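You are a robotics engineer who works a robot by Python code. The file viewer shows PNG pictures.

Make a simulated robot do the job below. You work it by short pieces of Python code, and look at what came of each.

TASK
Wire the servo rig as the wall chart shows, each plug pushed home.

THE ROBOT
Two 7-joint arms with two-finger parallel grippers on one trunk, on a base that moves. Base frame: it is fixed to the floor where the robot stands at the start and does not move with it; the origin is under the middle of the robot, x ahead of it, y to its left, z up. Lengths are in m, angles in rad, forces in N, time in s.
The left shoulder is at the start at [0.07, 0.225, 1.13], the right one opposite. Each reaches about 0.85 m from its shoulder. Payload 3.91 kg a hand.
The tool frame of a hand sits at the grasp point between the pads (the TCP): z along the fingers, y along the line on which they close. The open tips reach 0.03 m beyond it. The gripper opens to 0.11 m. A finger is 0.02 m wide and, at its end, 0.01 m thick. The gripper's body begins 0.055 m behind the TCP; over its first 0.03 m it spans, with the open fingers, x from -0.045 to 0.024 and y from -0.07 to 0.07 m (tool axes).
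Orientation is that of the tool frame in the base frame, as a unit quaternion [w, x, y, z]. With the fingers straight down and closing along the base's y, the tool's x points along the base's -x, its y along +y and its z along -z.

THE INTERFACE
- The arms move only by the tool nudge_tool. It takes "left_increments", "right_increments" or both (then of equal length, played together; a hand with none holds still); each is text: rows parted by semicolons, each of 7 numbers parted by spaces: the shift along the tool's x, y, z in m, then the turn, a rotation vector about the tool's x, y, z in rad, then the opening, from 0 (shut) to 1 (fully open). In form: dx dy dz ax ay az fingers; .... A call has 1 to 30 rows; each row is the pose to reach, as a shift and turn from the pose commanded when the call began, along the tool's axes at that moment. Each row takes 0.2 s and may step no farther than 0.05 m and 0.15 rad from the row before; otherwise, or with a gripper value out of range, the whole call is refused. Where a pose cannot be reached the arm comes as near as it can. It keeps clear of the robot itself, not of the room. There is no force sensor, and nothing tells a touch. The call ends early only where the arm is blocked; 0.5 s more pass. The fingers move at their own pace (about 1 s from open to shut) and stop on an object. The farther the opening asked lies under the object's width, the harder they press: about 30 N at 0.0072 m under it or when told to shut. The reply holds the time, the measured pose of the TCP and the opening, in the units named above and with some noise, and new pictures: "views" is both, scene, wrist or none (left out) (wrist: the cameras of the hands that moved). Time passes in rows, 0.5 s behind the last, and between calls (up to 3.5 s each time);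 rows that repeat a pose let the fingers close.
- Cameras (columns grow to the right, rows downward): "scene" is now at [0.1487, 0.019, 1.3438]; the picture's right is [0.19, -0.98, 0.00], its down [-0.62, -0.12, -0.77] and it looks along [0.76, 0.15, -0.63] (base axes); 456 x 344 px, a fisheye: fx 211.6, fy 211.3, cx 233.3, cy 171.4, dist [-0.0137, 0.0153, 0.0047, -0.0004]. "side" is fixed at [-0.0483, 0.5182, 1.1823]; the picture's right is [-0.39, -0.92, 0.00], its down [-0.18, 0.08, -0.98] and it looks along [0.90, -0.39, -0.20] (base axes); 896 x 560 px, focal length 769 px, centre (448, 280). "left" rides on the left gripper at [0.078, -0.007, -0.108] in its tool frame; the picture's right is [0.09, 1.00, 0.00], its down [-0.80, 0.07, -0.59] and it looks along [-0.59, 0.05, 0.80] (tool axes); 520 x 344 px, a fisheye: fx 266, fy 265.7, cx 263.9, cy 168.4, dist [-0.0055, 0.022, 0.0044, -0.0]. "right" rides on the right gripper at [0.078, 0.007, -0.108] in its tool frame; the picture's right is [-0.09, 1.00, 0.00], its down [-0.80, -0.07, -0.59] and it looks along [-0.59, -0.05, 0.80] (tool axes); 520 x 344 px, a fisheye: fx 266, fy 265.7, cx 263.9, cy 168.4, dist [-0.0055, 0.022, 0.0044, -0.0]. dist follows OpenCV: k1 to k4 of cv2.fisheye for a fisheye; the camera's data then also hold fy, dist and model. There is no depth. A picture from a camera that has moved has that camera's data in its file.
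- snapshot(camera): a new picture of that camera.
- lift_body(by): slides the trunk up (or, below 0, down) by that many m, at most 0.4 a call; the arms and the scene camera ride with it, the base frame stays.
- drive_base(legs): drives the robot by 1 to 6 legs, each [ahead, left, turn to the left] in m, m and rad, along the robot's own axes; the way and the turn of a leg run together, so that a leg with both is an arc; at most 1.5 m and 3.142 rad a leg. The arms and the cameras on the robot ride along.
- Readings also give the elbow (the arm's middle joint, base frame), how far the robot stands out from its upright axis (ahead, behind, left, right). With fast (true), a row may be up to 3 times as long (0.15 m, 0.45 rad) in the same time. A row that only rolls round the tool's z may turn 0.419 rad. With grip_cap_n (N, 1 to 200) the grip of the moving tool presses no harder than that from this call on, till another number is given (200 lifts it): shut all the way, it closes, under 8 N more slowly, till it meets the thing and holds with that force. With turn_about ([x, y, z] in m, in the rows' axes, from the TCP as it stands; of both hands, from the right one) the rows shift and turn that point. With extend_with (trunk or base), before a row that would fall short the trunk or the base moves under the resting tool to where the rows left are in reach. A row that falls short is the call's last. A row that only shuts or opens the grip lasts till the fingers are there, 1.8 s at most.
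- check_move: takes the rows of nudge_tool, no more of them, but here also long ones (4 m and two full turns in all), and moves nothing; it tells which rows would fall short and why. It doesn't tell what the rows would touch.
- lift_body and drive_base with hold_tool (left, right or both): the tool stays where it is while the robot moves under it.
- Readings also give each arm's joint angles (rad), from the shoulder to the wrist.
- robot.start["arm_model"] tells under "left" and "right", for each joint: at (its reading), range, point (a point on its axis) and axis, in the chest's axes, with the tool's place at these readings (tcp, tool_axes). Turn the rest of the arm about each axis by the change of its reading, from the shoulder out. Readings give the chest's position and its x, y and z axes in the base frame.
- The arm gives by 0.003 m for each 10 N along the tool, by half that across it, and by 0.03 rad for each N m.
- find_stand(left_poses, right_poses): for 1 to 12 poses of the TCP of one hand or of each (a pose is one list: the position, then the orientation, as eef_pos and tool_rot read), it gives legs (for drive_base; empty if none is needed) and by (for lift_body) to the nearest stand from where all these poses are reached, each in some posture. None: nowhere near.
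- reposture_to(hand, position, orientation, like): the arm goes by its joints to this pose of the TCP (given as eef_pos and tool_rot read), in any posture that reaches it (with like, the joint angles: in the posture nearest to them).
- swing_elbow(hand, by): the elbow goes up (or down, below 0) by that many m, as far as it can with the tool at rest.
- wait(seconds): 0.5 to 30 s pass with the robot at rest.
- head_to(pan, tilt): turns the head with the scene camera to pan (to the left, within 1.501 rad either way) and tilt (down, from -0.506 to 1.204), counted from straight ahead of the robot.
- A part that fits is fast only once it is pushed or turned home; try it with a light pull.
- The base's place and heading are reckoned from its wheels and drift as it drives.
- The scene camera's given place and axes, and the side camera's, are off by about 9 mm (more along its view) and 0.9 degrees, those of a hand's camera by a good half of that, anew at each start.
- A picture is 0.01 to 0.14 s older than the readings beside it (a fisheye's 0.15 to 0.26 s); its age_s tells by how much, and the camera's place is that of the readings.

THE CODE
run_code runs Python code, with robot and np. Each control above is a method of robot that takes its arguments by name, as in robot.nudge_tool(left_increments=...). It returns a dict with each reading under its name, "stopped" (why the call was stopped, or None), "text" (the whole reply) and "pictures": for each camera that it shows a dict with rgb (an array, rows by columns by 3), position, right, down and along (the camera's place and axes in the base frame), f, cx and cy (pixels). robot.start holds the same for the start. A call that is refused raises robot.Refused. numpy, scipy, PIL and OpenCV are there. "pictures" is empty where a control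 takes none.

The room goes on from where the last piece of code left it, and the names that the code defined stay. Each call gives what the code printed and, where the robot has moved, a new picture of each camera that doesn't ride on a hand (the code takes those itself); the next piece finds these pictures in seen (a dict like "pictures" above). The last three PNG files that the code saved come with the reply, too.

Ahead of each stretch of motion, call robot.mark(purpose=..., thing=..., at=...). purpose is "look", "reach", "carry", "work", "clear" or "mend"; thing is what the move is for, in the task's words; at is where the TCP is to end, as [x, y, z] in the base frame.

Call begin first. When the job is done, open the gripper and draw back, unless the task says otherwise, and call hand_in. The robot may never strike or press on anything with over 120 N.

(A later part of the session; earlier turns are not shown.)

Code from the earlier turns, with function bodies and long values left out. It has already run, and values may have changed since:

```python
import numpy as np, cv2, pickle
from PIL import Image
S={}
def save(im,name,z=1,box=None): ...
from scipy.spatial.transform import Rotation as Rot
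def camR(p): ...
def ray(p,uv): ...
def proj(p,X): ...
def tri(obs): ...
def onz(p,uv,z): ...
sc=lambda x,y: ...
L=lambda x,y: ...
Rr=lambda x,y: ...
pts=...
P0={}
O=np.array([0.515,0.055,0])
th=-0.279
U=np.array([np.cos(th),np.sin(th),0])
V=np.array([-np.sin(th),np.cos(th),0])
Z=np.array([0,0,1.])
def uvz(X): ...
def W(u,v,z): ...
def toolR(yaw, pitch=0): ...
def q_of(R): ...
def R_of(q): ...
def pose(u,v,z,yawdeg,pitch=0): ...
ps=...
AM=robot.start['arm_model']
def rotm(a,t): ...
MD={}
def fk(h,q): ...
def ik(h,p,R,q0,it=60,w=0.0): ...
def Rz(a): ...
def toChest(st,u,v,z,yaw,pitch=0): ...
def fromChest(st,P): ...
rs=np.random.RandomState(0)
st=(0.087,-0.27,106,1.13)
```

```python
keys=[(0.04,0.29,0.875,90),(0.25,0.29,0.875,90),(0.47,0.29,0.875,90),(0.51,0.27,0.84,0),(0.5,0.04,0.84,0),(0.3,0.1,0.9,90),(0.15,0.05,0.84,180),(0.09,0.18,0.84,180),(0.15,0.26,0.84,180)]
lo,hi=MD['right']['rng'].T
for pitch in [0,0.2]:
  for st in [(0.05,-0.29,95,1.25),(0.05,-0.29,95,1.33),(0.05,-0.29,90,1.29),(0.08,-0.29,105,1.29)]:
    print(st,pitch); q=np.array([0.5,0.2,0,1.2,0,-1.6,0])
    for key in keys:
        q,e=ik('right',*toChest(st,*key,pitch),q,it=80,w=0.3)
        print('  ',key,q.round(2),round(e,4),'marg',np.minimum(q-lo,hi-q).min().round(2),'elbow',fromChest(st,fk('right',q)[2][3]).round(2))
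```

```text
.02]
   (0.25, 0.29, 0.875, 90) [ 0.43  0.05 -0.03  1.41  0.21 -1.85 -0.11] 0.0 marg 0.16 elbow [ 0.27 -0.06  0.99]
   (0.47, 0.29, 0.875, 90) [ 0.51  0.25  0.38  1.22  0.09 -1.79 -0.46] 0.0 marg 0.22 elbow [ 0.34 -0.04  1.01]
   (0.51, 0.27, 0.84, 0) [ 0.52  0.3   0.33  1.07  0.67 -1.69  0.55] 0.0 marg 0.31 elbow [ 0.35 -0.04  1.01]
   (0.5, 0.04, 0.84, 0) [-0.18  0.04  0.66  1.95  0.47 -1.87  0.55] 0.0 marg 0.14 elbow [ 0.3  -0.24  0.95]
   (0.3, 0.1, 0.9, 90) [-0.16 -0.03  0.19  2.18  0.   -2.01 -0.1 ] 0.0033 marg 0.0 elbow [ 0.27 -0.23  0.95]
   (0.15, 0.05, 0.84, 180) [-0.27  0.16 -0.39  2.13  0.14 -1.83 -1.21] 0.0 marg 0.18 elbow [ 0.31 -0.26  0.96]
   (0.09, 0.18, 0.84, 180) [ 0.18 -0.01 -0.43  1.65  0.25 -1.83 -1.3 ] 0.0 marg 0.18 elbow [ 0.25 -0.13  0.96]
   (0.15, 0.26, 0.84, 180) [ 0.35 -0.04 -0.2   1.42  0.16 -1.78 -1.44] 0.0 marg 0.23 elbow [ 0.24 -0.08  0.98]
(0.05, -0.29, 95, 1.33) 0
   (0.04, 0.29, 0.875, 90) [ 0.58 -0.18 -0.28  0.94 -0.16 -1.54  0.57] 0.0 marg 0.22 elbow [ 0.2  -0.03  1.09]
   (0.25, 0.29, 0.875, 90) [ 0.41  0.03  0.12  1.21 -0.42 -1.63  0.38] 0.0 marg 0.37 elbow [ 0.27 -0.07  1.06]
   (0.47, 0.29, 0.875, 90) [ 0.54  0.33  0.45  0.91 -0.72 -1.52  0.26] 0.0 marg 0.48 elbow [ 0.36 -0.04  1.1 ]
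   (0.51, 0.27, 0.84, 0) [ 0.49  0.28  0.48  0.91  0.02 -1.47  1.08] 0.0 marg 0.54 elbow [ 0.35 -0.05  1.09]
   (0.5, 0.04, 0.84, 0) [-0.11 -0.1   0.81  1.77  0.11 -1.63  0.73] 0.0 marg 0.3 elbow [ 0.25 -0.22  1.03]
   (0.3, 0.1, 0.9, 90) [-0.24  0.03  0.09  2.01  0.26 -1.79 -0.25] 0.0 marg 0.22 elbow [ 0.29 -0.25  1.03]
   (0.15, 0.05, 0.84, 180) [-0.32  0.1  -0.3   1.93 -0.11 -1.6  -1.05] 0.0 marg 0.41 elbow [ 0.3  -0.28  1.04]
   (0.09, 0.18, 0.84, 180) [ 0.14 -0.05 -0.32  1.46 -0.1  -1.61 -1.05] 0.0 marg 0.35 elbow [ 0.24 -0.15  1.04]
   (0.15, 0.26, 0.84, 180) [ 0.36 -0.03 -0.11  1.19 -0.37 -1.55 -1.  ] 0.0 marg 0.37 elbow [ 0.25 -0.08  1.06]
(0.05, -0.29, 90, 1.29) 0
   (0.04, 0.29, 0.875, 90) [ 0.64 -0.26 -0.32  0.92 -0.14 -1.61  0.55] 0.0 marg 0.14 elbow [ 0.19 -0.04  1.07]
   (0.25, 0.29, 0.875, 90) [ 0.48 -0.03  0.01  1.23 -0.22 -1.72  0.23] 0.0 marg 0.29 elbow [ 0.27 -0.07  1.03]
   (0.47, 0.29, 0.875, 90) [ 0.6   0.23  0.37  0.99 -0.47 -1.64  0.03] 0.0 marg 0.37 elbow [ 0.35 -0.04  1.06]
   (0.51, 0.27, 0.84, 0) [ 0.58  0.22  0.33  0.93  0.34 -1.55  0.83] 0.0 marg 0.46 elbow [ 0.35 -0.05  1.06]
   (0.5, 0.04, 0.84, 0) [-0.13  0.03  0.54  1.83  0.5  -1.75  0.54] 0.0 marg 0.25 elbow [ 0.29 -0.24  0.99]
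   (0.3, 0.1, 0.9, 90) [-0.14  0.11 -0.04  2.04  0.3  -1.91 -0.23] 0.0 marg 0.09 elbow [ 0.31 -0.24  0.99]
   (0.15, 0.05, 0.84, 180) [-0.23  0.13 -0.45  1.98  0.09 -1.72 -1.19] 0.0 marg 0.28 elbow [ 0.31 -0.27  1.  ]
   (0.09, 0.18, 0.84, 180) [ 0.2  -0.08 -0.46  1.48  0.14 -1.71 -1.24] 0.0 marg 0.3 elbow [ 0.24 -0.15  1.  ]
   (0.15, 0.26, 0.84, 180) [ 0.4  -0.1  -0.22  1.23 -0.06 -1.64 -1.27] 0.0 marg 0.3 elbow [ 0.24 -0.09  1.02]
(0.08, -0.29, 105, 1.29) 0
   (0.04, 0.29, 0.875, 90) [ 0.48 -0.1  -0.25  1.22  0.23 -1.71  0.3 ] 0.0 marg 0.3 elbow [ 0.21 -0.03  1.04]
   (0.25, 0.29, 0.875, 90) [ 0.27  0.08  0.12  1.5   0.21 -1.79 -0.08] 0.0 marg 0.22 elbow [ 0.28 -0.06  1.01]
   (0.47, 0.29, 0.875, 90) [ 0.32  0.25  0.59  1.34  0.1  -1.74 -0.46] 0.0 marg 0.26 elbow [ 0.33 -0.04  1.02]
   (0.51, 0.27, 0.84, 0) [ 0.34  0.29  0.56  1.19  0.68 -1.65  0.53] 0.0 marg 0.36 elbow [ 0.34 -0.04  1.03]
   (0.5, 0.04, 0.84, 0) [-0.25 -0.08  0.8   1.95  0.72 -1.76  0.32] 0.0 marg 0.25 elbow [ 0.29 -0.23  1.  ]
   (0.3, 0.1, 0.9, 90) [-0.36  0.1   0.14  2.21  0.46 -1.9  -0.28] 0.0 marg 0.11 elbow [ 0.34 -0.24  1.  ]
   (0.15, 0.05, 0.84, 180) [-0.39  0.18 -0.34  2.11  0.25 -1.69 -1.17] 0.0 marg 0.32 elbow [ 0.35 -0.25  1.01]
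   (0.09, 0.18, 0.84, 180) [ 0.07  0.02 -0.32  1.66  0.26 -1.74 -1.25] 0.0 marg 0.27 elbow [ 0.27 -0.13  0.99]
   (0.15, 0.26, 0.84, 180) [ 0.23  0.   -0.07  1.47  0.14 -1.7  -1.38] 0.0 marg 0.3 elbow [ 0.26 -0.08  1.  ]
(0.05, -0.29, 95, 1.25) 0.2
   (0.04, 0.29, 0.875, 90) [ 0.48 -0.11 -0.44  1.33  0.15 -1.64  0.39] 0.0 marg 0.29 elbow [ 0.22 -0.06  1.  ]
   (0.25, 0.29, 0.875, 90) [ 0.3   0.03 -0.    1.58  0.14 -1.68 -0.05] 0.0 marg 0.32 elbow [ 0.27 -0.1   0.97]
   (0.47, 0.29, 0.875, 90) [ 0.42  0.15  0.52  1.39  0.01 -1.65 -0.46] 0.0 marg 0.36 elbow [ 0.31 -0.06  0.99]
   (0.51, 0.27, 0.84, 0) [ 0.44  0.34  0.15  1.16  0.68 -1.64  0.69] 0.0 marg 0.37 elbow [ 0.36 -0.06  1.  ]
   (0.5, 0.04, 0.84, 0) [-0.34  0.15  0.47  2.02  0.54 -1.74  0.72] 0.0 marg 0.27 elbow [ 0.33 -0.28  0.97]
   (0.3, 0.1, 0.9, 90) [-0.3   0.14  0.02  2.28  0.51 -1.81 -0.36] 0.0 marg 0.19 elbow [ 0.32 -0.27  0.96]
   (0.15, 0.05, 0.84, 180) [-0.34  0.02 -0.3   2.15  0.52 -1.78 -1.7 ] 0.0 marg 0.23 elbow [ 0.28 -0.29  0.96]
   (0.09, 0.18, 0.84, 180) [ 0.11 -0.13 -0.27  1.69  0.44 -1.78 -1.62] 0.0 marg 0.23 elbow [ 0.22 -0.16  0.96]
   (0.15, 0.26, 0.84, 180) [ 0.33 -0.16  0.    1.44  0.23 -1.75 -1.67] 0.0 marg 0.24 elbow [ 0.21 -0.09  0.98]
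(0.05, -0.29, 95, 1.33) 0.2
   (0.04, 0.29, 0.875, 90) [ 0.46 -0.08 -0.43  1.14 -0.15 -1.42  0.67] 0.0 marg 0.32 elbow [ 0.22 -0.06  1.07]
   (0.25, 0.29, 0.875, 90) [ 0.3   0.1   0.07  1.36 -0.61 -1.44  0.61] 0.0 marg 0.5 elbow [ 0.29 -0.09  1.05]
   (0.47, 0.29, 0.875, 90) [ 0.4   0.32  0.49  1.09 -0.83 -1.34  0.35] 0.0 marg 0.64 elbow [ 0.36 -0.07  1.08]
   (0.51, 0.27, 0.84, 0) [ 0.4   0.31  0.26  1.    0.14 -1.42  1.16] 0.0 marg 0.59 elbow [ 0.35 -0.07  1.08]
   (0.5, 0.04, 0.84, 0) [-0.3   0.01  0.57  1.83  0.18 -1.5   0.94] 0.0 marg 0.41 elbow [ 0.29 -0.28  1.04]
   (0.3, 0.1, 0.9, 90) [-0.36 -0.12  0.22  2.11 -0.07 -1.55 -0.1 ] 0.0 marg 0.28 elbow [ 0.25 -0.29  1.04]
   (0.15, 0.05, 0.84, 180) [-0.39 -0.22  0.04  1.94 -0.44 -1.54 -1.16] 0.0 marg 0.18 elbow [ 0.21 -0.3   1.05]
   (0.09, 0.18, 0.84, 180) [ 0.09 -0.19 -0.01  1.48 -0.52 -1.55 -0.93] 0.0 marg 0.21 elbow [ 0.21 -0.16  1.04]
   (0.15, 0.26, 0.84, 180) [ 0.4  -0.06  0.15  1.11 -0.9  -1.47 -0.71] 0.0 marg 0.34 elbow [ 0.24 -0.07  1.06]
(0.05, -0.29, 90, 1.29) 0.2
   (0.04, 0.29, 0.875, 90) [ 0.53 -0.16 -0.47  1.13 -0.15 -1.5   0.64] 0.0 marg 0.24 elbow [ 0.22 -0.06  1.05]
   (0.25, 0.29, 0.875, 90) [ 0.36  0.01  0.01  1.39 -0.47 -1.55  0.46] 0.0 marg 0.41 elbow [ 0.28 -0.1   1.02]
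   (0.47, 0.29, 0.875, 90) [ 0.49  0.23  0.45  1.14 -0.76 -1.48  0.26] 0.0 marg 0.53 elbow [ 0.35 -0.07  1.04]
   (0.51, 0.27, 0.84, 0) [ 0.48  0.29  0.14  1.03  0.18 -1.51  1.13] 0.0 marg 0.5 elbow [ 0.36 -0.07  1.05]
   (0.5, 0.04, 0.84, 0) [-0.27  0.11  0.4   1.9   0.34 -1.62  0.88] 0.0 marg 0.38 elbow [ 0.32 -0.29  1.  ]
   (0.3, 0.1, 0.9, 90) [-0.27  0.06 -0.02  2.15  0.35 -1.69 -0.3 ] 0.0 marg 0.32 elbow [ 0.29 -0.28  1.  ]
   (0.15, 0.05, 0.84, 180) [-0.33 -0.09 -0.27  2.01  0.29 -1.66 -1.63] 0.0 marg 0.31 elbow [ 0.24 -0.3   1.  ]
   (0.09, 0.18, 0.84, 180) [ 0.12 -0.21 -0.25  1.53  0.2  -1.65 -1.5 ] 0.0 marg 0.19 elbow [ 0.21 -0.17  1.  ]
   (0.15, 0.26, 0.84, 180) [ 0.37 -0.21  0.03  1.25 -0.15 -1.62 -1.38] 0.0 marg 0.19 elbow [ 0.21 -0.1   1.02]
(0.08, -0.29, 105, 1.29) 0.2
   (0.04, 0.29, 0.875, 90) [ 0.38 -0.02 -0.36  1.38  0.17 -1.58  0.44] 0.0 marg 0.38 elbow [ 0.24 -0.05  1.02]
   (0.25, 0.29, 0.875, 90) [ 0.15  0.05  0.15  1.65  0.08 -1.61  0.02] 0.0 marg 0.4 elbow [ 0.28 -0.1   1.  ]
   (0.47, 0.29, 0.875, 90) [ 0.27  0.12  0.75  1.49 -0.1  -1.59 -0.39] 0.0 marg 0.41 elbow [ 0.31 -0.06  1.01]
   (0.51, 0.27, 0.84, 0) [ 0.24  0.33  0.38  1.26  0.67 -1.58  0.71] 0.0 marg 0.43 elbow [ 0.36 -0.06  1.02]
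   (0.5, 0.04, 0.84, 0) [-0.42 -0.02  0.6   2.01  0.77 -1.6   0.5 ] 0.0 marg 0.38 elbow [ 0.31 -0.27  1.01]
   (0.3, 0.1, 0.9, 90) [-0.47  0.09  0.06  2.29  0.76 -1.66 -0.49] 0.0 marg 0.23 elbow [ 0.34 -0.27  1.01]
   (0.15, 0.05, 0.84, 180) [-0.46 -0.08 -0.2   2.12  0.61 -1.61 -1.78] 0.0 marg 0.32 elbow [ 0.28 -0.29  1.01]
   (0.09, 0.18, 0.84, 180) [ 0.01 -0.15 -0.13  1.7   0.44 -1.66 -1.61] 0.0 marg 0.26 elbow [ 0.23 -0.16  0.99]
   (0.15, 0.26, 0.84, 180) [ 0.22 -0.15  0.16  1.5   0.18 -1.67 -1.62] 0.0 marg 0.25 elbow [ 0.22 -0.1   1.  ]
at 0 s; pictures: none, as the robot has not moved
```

```python
st=(0.05,-0.30,100,1.33)
p,R=toChest(st,0.25,0.10,0.98,90,0.35)
q,e=ik('right',p,R,[0.3,0.15,0.1,1.6,0,-1.6,0],it=80,w=0.3); print(q,e,p)
robot.mark(purpose='reach',thing='servo rig cables',at=[float(a) for a in W(0.25,0.10,0.98)])
r=robot.lift_body(by=0.2); print(r['text'])
Rc=np.array(r['chest axes']).T; pc=np.array(r['chest position'])
try:
    r=robot.reposture_to(hand='right',position=[float(a) for a in pc+Rc@p],orientation=[float(a) for a in q_of(Rc@R)],like=[float(a) for a in q]); print(r['text'])
except robot.Refused as ex: print('refused',ex)
```

```text
[-0.4352  0.1775 -0.0777  2.3689  0.5618 -1.5931 -0.2182] 9.934152872184608e-07 [ 0.3592 -0.2664 -0.35  ]
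time: 2.9
left_eef_pos: [0.4458, 0.2649, 1.3062]
left_tool_rot: [-0.002, -0.001, 1.0, -0.001]
left_finger_gap: 0.1103
left_joint angles: [2.768, 0.649, -2.433, 1.789, -1.459, 0.838, 2.346]
left_elbow: [0.1764, 0.3959, 1.5527]
right_eef_pos: [0.4831, -0.1708, 1.3937]
right_tool_rot: [-0.001, -0.001, 1.0, -0.002]
right_finger_gap: 0.1098
right_joint angles: [2.786, 0.171, -2.519, 1.407, -1.463, 1.227, 2.241]
right_elbow: [0.1892, -0.2655, 1.5994]
trunk travel left (down, up): [-0.825, 0.115]
robot x, y, heading: [0.0001, -0.0013, -0.002]
stands out: [0.535, 0.265, 0.478, 0.338]
chest position: [0.0041, 0.0003, 1.3291]
chest axes: [[1.0, 0.0, -0.0037], [0.0, 1.0, -0.0006], [0.0037, 0.0006, 1.0]]
head pan, tilt: [0.19, 0.682]
time: 10.6
left_eef_pos: [0.4453, 0.2652, 1.3064]
left_tool_rot: [-0.002, -0.001, 1.0, -0.001]
left_finger_gap: 0.1103
left_joint angles: [2.766, 0.646, -2.433, 1.784, -1.459, 0.84, 2.344]
left_elbow: [0.1746, 0.3945, 1.5512]
right_eef_pos: [0.3623, -0.2669, 0.9779]
right_tool_rot: [0.172, 0.084, 0.981, -0.014]
right_finger_gap: 0.1098
right_joint angles: [-0.452, 0.14, -0.049, 2.379, 0.513, -1.581, -0.218]
right_elbow: [-0.0407, -0.2672, 1.055]
trunk travel left (down, up): [-0.825, 0.115]
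robot x, y, heading: [0.0001, -0.0013, -0.002]
stands out: [0.498, 0.265, 0.477, 0.338]
chest position: [0.003, 0.0007, 1.3305]
chest axes: [[1.0, 0.0, -0.0024], [0.0, 1.0, -0.0004], [0.0024, 0.0004, 1.0]]
head pan, tilt: [0.19, 0.682]
at 11 s; pictures: scene, side
```

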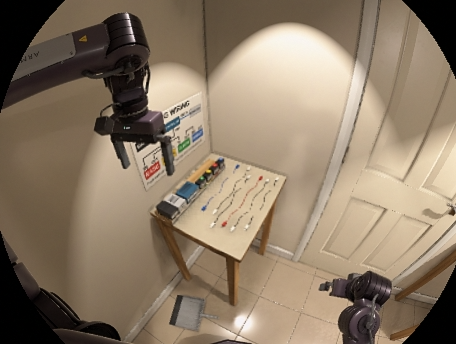

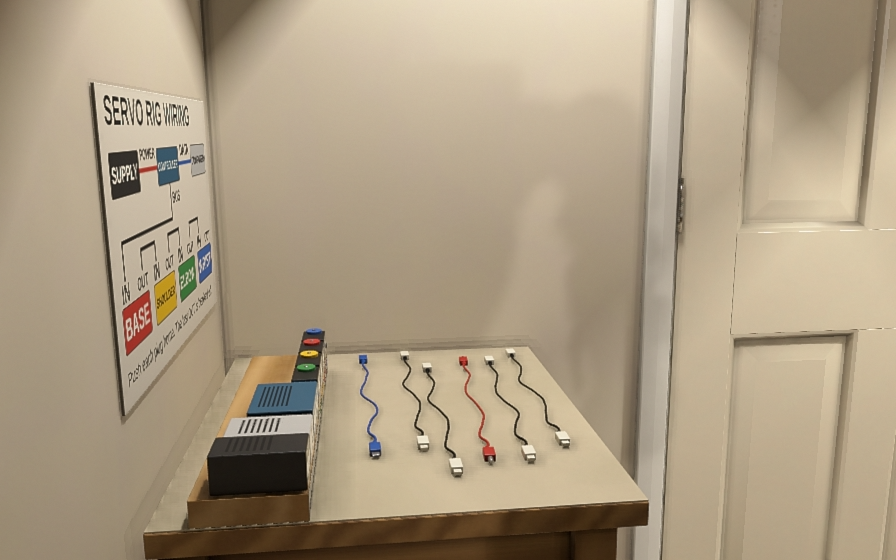

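```python
def legto(cur,tgt):
    x,y,h=cur; D=Rz(-h)@(np.array([tgt[0]-x,tgt[1]-y,0])); t=tgt[2]-h
    a=Rz(-t/2)@D/np.sinc(t/2/np.pi); return [float(a[0]),float(a[1]),float(t)]
H=th+np.radians(100); w=W(0.072,-0.425,0)
leg=legto(r['robot x, y, heading'],(w[0],w[1],H)); print(leg,w,H)
r=robot.drive_base(legs=[leg]); print(r['text']); print(uvz(r['chest position']))
```

```text
[0.1080896743950448, -0.6454027380827869, 1.4683292519943294] [ 0.4672 -0.3734  0.    ] 1.4663292519943294
time: 14.8
left_eef_pos: [0.252, 0.0884, 1.3054]
left_tool_rot: [0.0, -0.672, 0.741, -0.001]
left_finger_gap: 0.1103
left_joint angles: [2.766, 0.646, -2.433, 1.784, -1.459, 0.84, 2.344]
left_elbow: [0.0959, -0.1682, 1.5536]
right_eef_pos: [0.7735, -0.0468, 0.9783]
right_tool_rot: [0.138, -0.598, 0.783, 0.106]
right_finger_gap: 0.1098
right_joint angles: [-0.454, 0.14, -0.051, 2.379, 0.513, -1.581, -0.216]
right_elbow: [0.733, -0.4477, 1.0536]
trunk travel left (down, up): [-0.825, 0.115]
robot x, y, heading: [0.4716, -0.3842, 1.473]
stands out: [0.498, 0.265, 0.478, 0.337]
chest position: [0.471, -0.3771, 1.3305]
chest axes: [[0.0963, 0.9953, -0.0023], [-0.9953, 0.0963, -0.001], [-0.0008, 0.0024, 1.0]]
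head pan, tilt: [0.19, 0.682]
cut short: leg 1
[ 0.0767 -0.4275  1.3305]
at 15 s; pictures: scene, side
```

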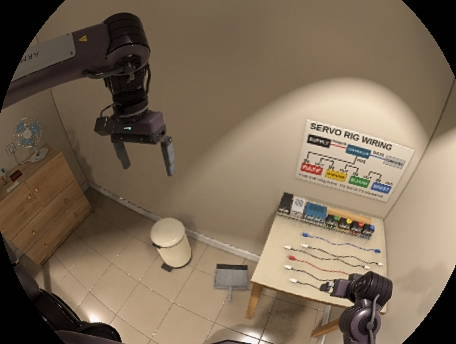

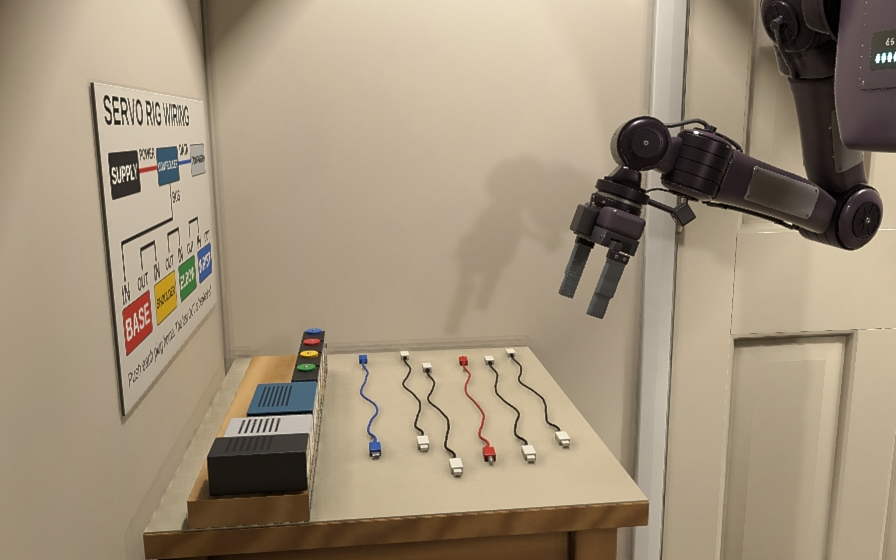

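```python
print(r['stopped'], r.keys())
VIEWS=[]
def grab(n=1,cam='right'):
    ims=[];ps=[];Rs=[];rr=None
    for i in range(n):
        rr=robot.snapshot(camera=cam); p=rr['pictures'][cam]; ims.append(p['rgb'].astype(np.float32)); ps.append(p['position']); Rs.append(np.array([p['right'],p['down'],p['along']]))
    p=dict(p); p['rgb']=np.clip(np.mean(ims,0)+.5,0,255).astype(np.uint8); p['position']=np.mean(ps,0); p['right'],p['down'],p['along']=np.mean(Rs,0)
    p['sd']=(np.std(ps,0),float(np.std(ims,0).mean())); p['reply']={k:v for k,v in rr.items() if k!='pictures'}
    return p
g=grab(4); print(g['sd'],g['reply'])
save(g['rgb'][::-1,::-1],'a.png',3)
print(uvz(onz(seen['scene'],(249,318),0)),uvz(onz(seen['scene'],(252,279),0.812)),uvz(onz(seen['scene'],(232,338),0.25)))
save(seen['scene']['rgb'],'b.png',5,(200,110,430,344))
```

```text
None dict_keys(['stopped', 'text', 'time', 'left_eef_pos', 'left_tool_rot', 'left_finger_gap', 'left_joint angles', 'left_elbow', 'right_eef_pos', 'right_tool_rot', 'right_finger_gap', 'right_joint angles', 'right_elbow', 'trunk travel left (down, up)', 'robot x, y, heading', 'stands out', 'chest position', 'chest axes', 'head pan, tilt', 'cut short', 'pictures'])
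(array([0., 0., 0.]), 2.047316551208496) {'stopped': None, 'text': 'taken', 'taken': ''}
[0.027  0.0257 0.    ] [-0.0087  0.0028  0.812 ] [-0.018  -0.1753  0.25  ]
at 15 s; pictures: a.png, b.png
```

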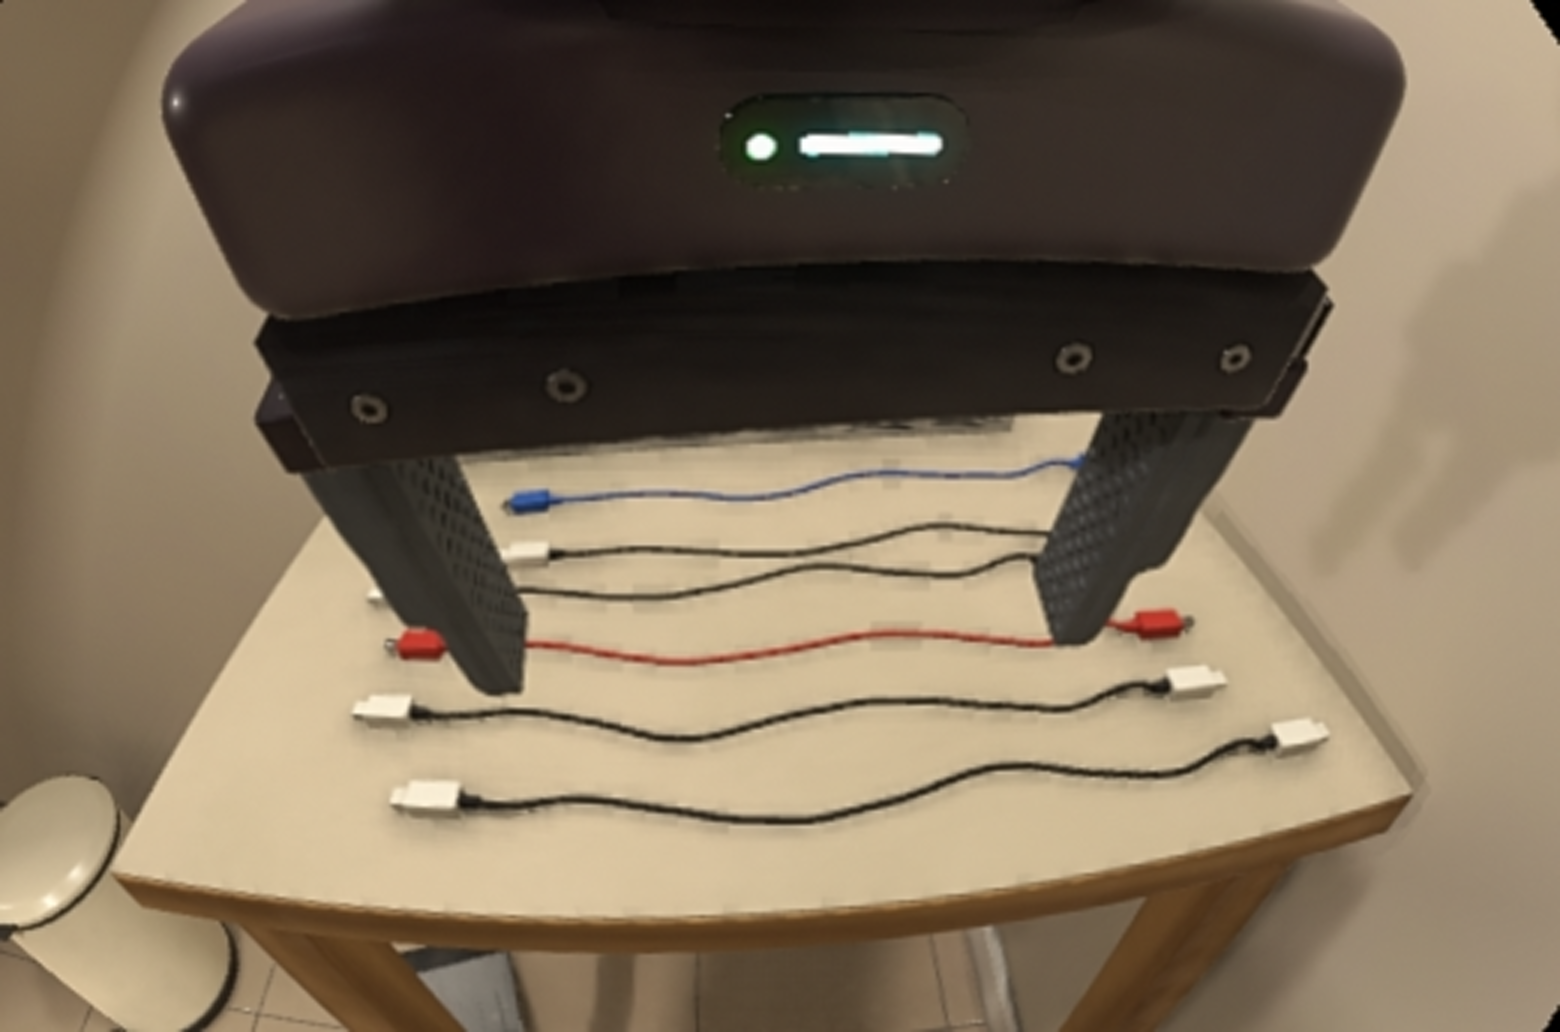

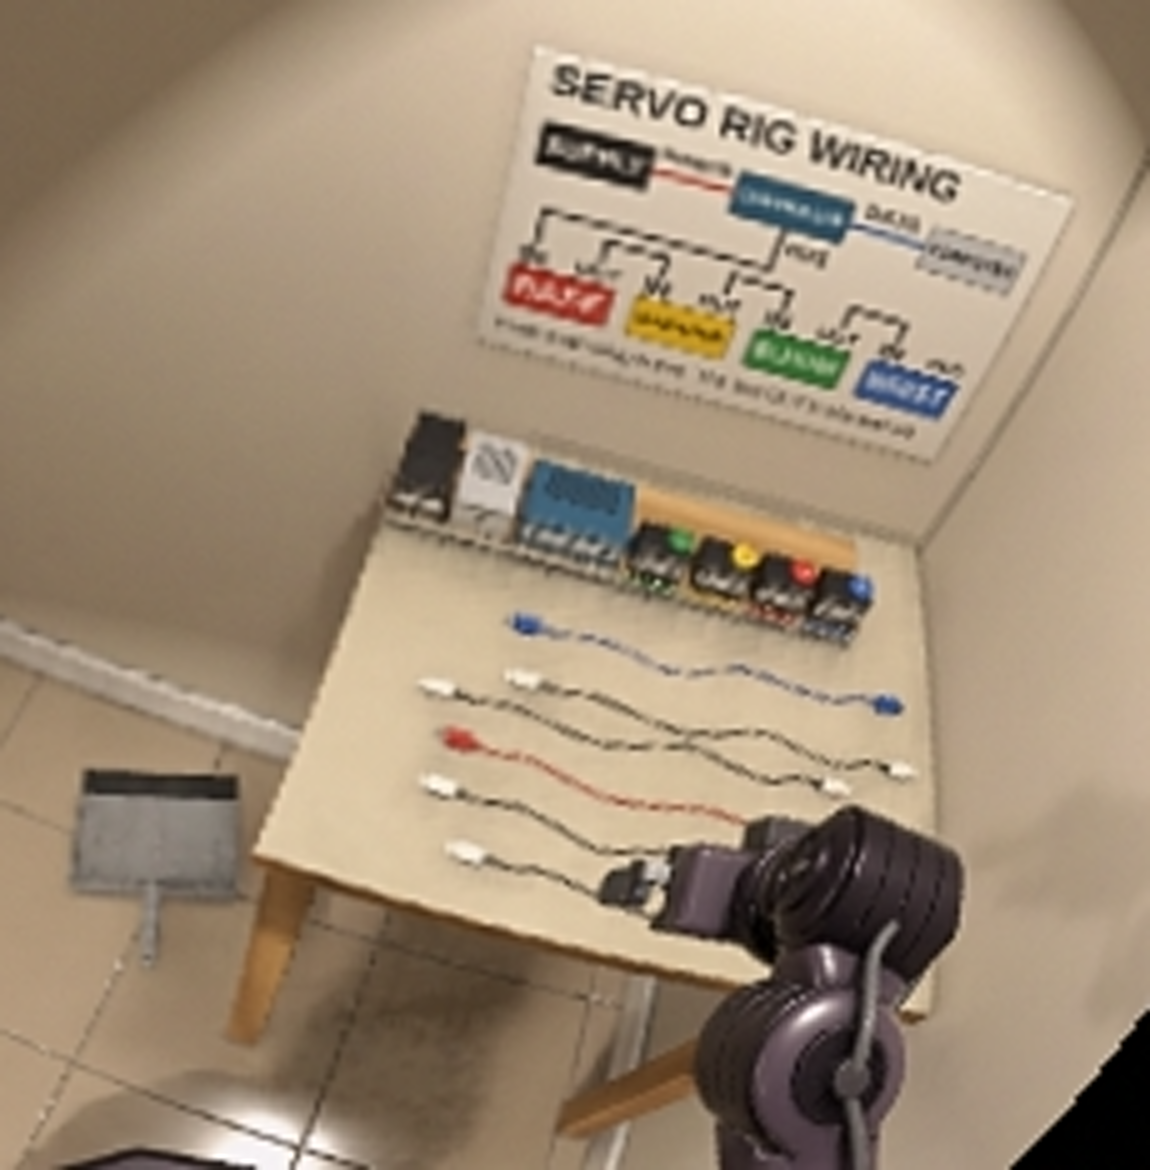

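```python
g['pose']=(np.array(r['right_eef_pos']),R_of(r['right_tool_rot'])); G_pre=g
r=robot.drive_base(legs=[[0.125,0,0]]); print(r['text'])
r=robot.head_to(pan=-0.5,tilt=0.95); print(r['text']); print(uvz(r['chest position']),uvz(r['right_eef_pos']))
g=grab(6); g['pose']=(np.array(r['right_eef_pos']),R_of(r['right_tool_rot'])); VIEWS.append(g)
print(g['position'], g['pose'][1].T@(g['position']-g['pose'][0]), g['pose'][1].T@camR(g))
save(g['rgb'][::-1,::-1],'a.png',3)
gs=grab(6,'scene'); save(gs['rgb'],'b.png',5,(130,60,350,280))
```

```text
time: 16.8
left_eef_pos: [0.2658, 0.2135, 1.3067]
left_tool_rot: [-0.001, -0.671, 0.741, -0.001]
left_finger_gap: 0.1103
left_joint angles: [2.766, 0.648, -2.433, 1.785, -1.459, 0.84, 2.346]
left_elbow: [0.1075, -0.0455, 1.5543]
right_eef_pos: [0.7848, 0.0784, 0.978]
right_tool_rot: [0.137, -0.599, 0.782, 0.105]
right_finger_gap: 0.1098
right_joint angles: [-0.454, 0.141, -0.051, 2.381, 0.511, -1.581, -0.216]
right_elbow: [0.7453, -0.3229, 1.0559]
trunk travel left (down, up): [-0.825, 0.115]
robot x, y, heading: [0.4803, -0.2576, 1.474]
stands out: [0.499, 0.265, 0.477, 0.337]
chest position: [0.4858, -0.2508, 1.3288]
chest axes: [[0.0971, 0.9953, -0.0032], [-0.9953, 0.0971, -0.0004], [-0.0001, 0.0033, 1.0]]
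head pan, tilt: [0.19, 0.682]
time: 18.2
left_eef_pos: [0.266, 0.2128, 1.3065]
left_tool_rot: [-0.001, -0.672, 0.741, 0.0]
left_finger_gap: 0.1103
left_joint angles: [2.765, 0.646, -2.435, 1.784, -1.459, 0.84, 2.344]
left_elbow: [0.1075, -0.0455, 1.5543]
right_eef_pos: [0.7848, 0.0779, 0.9782]
right_tool_rot: [0.138, -0.597, 0.783, 0.105]
right_finger_gap: 0.1098
right_joint angles: [-0.452, 0.141, -0.051, 2.379, 0.511, -1.581, -0.216]
right_elbow: [0.7453, -0.3229, 1.0559]
trunk travel left (down, up): [-0.825, 0.115]
robot x, y, heading: [0.4803, -0.2577, 1.474]
stands out: [0.499, 0.265, 0.477, 0.337]
chest position: [0.4834, -0.2523, 1.3309]
chest axes: [[0.097, 0.9953, -0.0024], [-0.9953, 0.097, -0.0004], [-0.0001, 0.0024, 1.0]]
head pan, tilt: [-0.499, 0.948]
[ 0.0543 -0.3041  1.3309] [0.2531 0.0963 0.9782]
[ 0.7504 -0.0259  1.0524] [ 0.0773  0.0057 -0.107 ] [[-0.0877 -0.8013 -0.5918]
 [ 0.9961 -0.0708 -0.0518]
 [-0.0004 -0.5941  0.8044]]
at 18 s; pictures: scene, side, a.png, b.png
```

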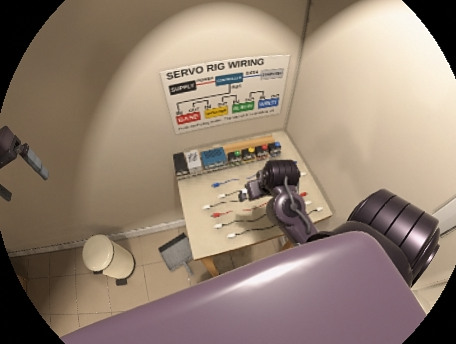

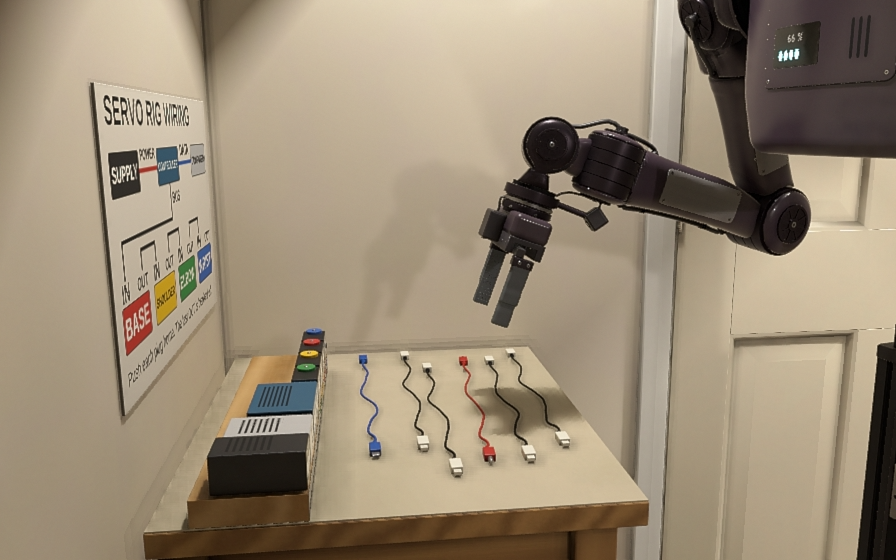

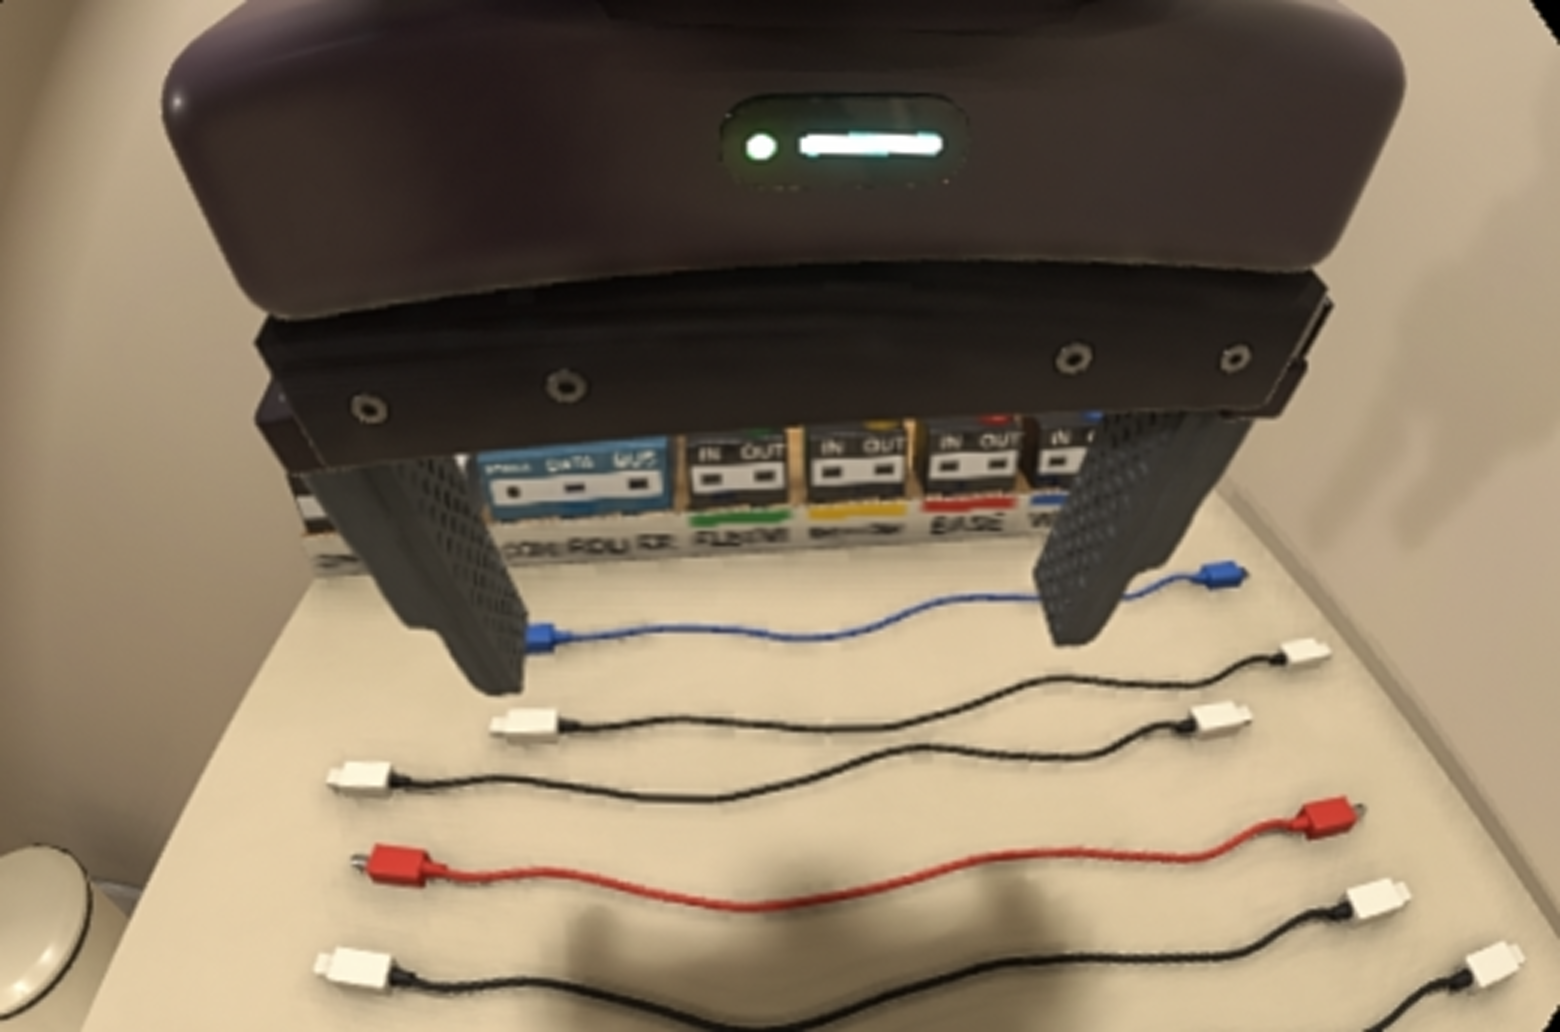

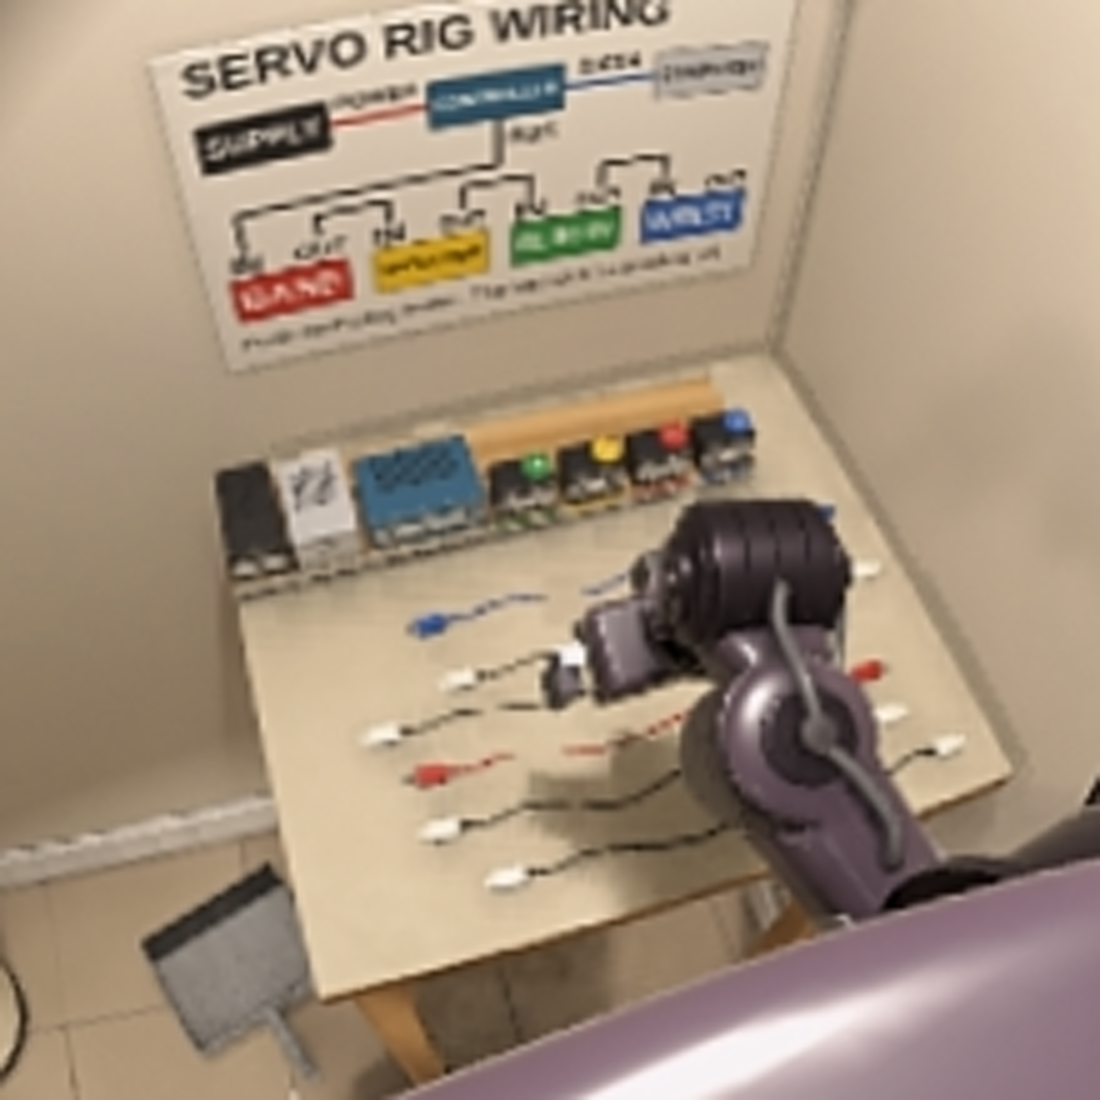

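```python
def flip(p):
    # same picture turned by 180 degrees (easier to read)
    q=dict(p); h,w=p['rgb'].shape[:2]; q['rgb']=p['rgb'][::-1,::-1].copy(); q['cx']=w-1-p['cx']; q['cy']=h-1-p['cy']; q['right']=-np.array(p['right']); q['down']=-np.array(p['down']); return q
def crop(p,box,z,lines=(),pts=(),gamma=1,grid=10):
    x0,y0,x1,y1=[int(b) for b in box]
    M=np.array([[z,0,-(x0-.5)*z-.5],[0,z,-(y0-.5)*z-.5]],float)
    src=(255*(p['rgb']/255.)**gamma).astype(np.uint8)
    im=cv2.warpAffine(src,M,((x1-x0)*z,(y1-y0)*z),flags=cv2.INTER_CUBIC)
    T=lambda a:(np.asarray(a)@M[:,:2].T+M[:,2])
    for l,c in lines: cv2.polylines(im,[np.round(T(l)*16).astype(np.int32)],False,c,1,cv2.LINE_AA,4)
    for a,c in pts: cv2.circle(im,tuple(int(v) for v in np.round(T(a)*16)),32,c,-1,cv2.LINE_AA,4)
    if grid:
        for x in range(-(-x0//grid)*grid,x1,grid):
            X=int(T([x,0])[0]); cv2.line(im,(X,0),(X,8),(0,255,0),1); cv2.putText(im,str(x),(X-12,20),0,0.38,(0,255,0),1)
        for y in range(-(-y0//grid)*grid,y1,grid):
            Y=int(T([0,y])[1]); cv2.line(im,(0,Y),(8,Y),(0,255,0),1); cv2.putText(im,str(y),(10,Y+4),0,0.38,(0,255,0),1)
    return im
def show(name,ims,cols=2):
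    rows=[ims[i:i+cols] for i in range(0,len(ims),cols)]
    Wd=max(sum(i.shape[1]+4 for i in r_) for r_ in rows); Ht=sum(max(i.shape[0] for i in r_)+4 for r_ in rows)
    out=np.zeros((Ht,Wd,3),np.uint8); y=0
    for r_ in rows:
        x=0
        for i in r_: out[y:y+i.shape[0],x:x+i.shape[1]]=i; x+=i.shape[1]+4
        y+=max(i.shape[0] for i in r_)+4
    Image.fromarray(out).save(name)
F=flip(VIEWS[0])
show('a.png',[crop(F,(150,130,375,195),7)],1)
show('b.png',[crop(F,(100,245,150,275),12),crop(F,(110,275,160,305),12),crop(F,(98,307,148,337),12),crop(F,(420,258,470,288),12),crop(F,(385,178,435,208),12),crop(F,(440,285,490,315),12)],2)
show('c.png',[crop(F,(90,145,200,245),7,gamma=0.6),crop(F,(330,125,440,225),7,gamma=0.6)],2)
```

```text
at 18 s; pictures: a.png, b.png, c.png
```

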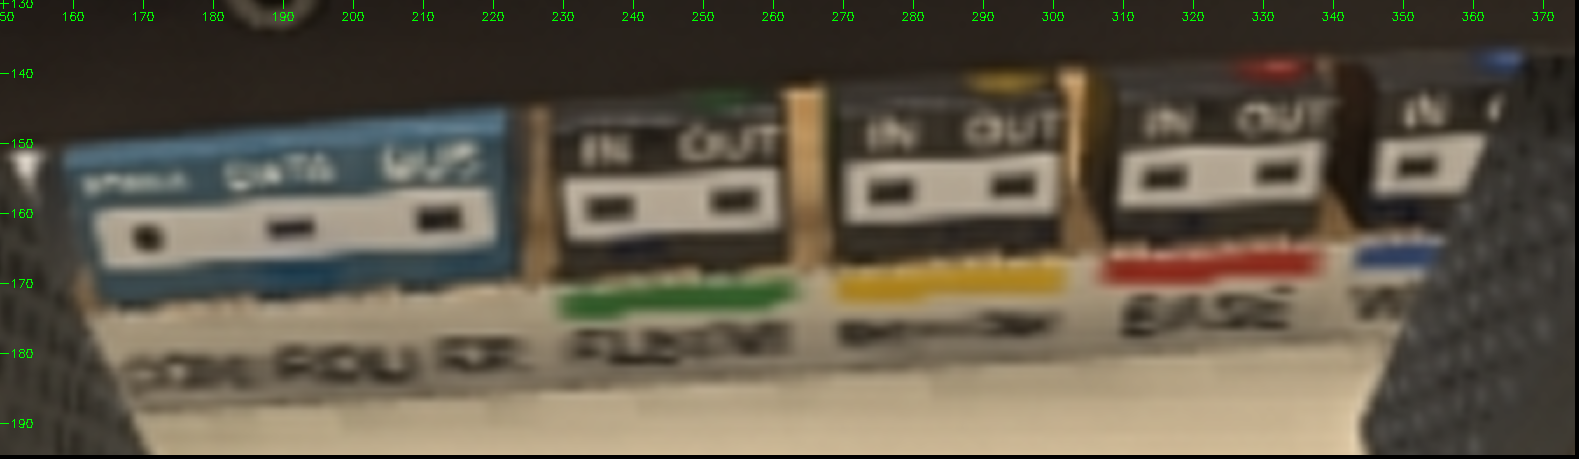

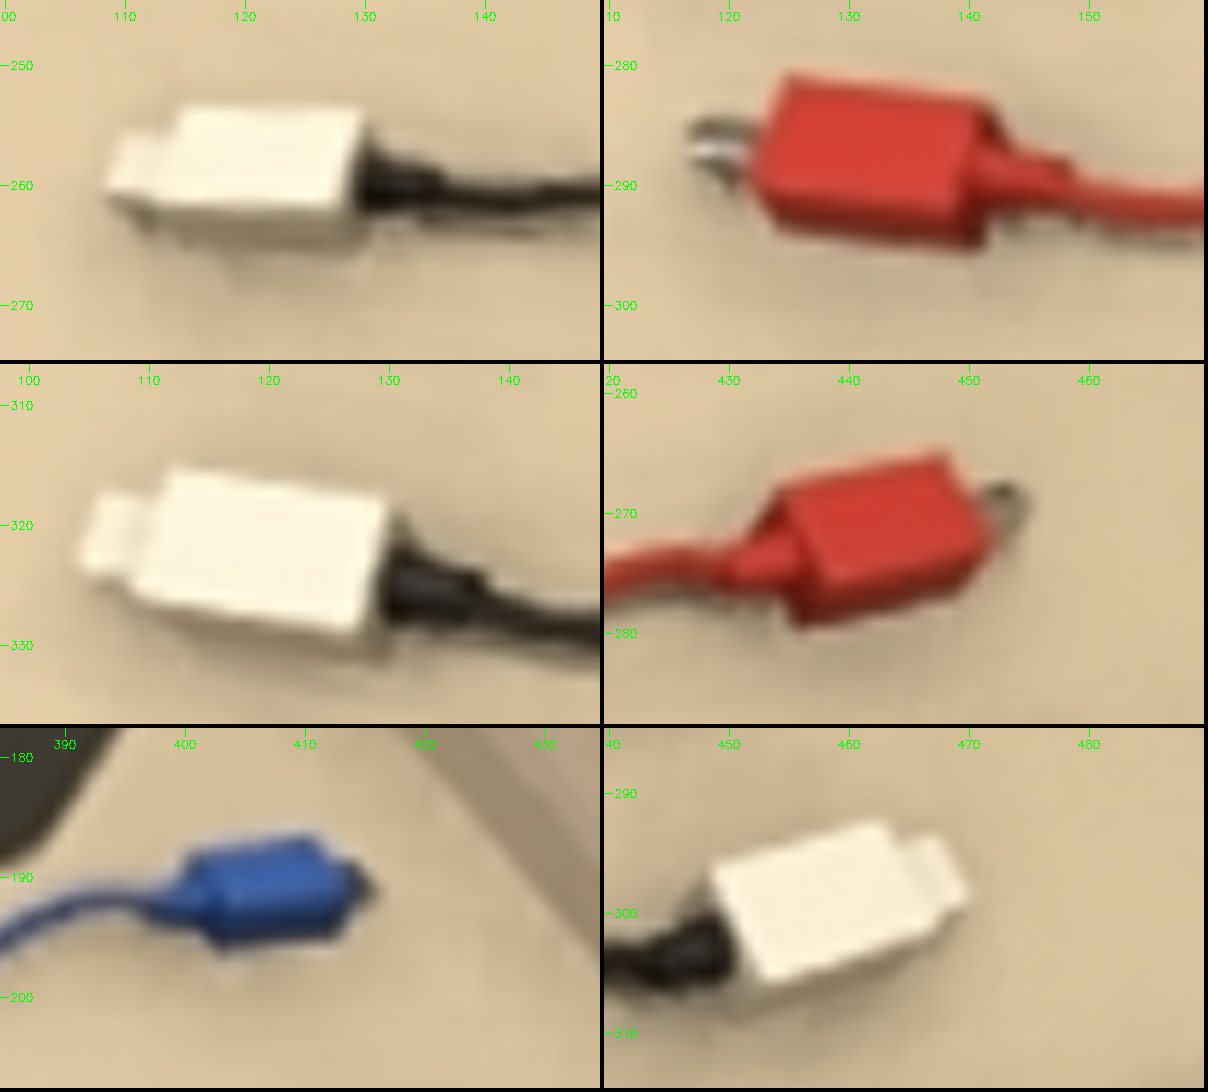

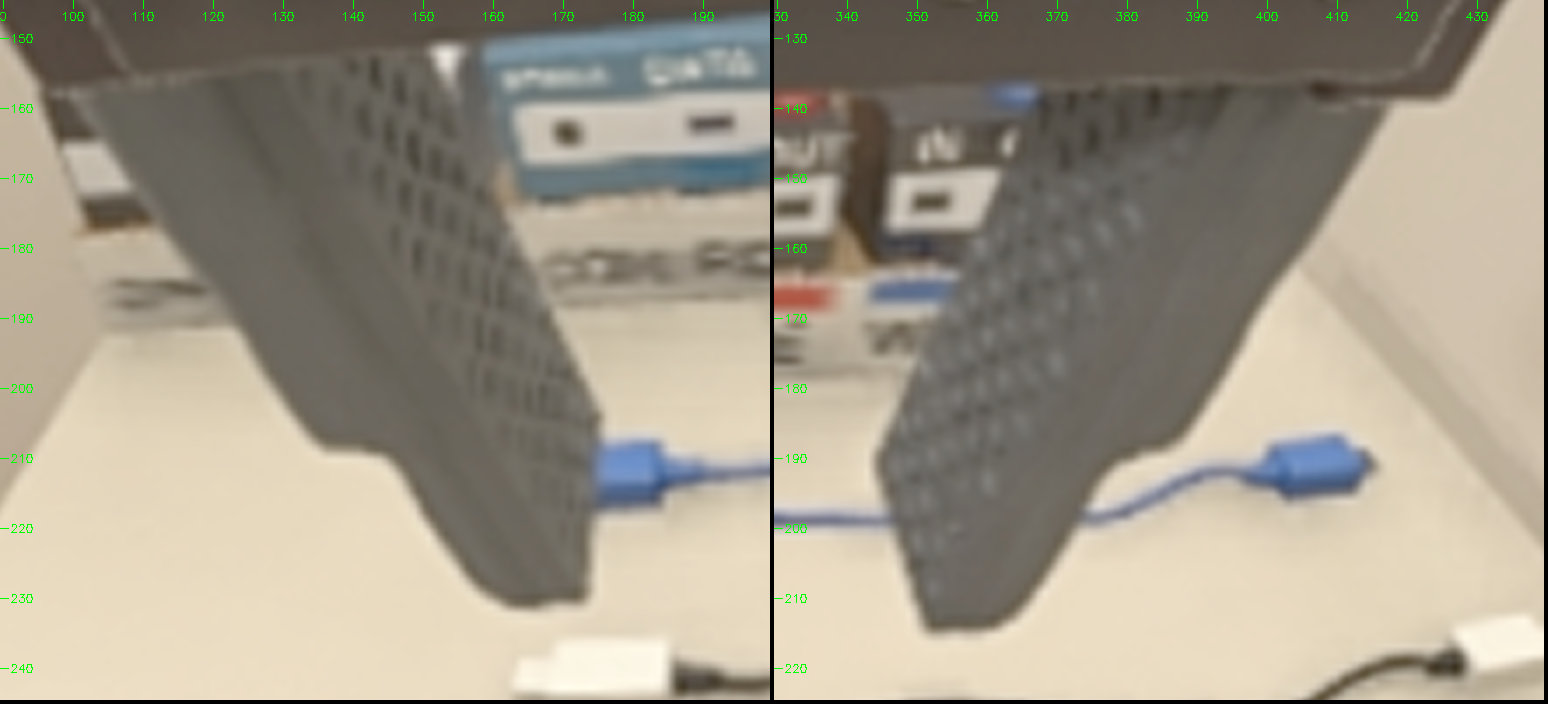

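```python
def onv(p,uv,v):
    o,d=ray(p,uv); return o+d*(v-(o-O)@V)/(d@V)
cor={'w2N':[(114.5,253.3),(130,253.5),(128.3,261.6),(112,261.6)],'w3N':[(111.8,315),(130,317.8),(127.8,329),(108.5,325.8)],'redN':[(124.8,280.8),(141.6,283),(139.3,292.8),(121.5,290.8)],'w3F':[(448.4,296),(462.8,292.2),(467,301.5),(453,306)],'redF':[(434.3,267.7),(448,265),(452,273),(438.2,276.2)],'blueF':[(400.3,187.8),(410.8,186.4),(414,192),(403.3,193.3)]}
for k,c in cor.items():
    X=uvz([onz(F,a,0.824) for a in c]); print(k,X.mean(0),[round(np.linalg.norm(X[i]-X[(i+1)%4])*1000,1) for i in range(4)])
a=uvz(onz(F,(104,192),0.812)); b=uvz(onz(F,(170,187.8),0.812)); c=uvz(onz(F,(345,178.3),0.812)); print(a,b,c)
so={'C_POW':(170.6,163.6),'C_DATA':(191.1,162.2),'C_BUS':(212.2,160.9),'E_IN':(236.8,159.3),'E_OUT':(254.5,158.2),'S_IN':(276.8,157),'S_OUT':(294.2,156.1),'B_IN':(315.8,155),'B_OUT':(332.1,154.2),'W_IN':(352,153.3)}
for k,uv in so.items(): print(k,uvz(onv(F,uv,0.335)))
print(uvz(onv(F,(233.5,157.6),0.335))-uvz(onv(F,(240.2,161),0.335)))
# fingers in tool frame
p0,R0=VIEWS[0]['pose']
for uv in [(173.5,230.5),(175.2,204),(351.3,214.7),(344,190)]:
    o,d=ray(F,uv); o=R0.T@(o-p0); d=R0.T@d; print(o+d*(0.03-o[2])/d[2])
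```

```text
w2N [0.0975 0.1732 0.824 ] [np.float64(21.4), np.float64(12.4), np.float64(21.8), np.float64(13.0)]
w3N [0.1183 0.0902 0.824 ] [np.float64(20.9), np.float64(12.4), np.float64(21.7), np.float64(12.4)]
redN [0.1221 0.1327 0.824 ] [np.float64(20.9), np.float64(12.5), np.float64(21.4), np.float64(13.2)]
w3F [0.4613 0.0701 0.824 ] [np.float64(21.3), np.float64(12.2), np.float64(20.7), np.float64(12.8)]
redF [0.4643 0.1095 0.824 ] [np.float64(21.1), np.float64(12.0), np.float64(21.1), np.float64(12.3)]
blueF [0.4965 0.2604 0.824 ] [np.float64(21.4), np.float64(14.7), np.float64(21.1), np.float64(14.0)]
[0.0071 0.3245 0.812 ] [0.1293 0.3258 0.812 ] [0.4123 0.3201 0.812 ]
C_POW [0.1367 0.335  0.8511]
C_DATA [0.1695 0.335  0.8509]
C_BUS [0.2022 0.335  0.8506]
E_IN [0.2397 0.335  0.8506]
E_OUT [0.2665 0.335  0.8505]
S_IN [0.3005 0.335  0.8503]
S_OUT [0.3276 0.335  0.8501]
B_IN [0.3622 0.335  0.85  ]
B_OUT [0.3894 0.335  0.8499]
W_IN [0.4242 0.335  0.8498]
[-0.0097  0.      0.0067]
[0.0124 0.0473 0.03  ]
[-0.0055  0.0475  0.03  ]
[ 0.0116 -0.0584  0.03  ]
[-0.0064 -0.0586  0.03  ]
at 18 s; pictures: none, as the robot has not moved
```

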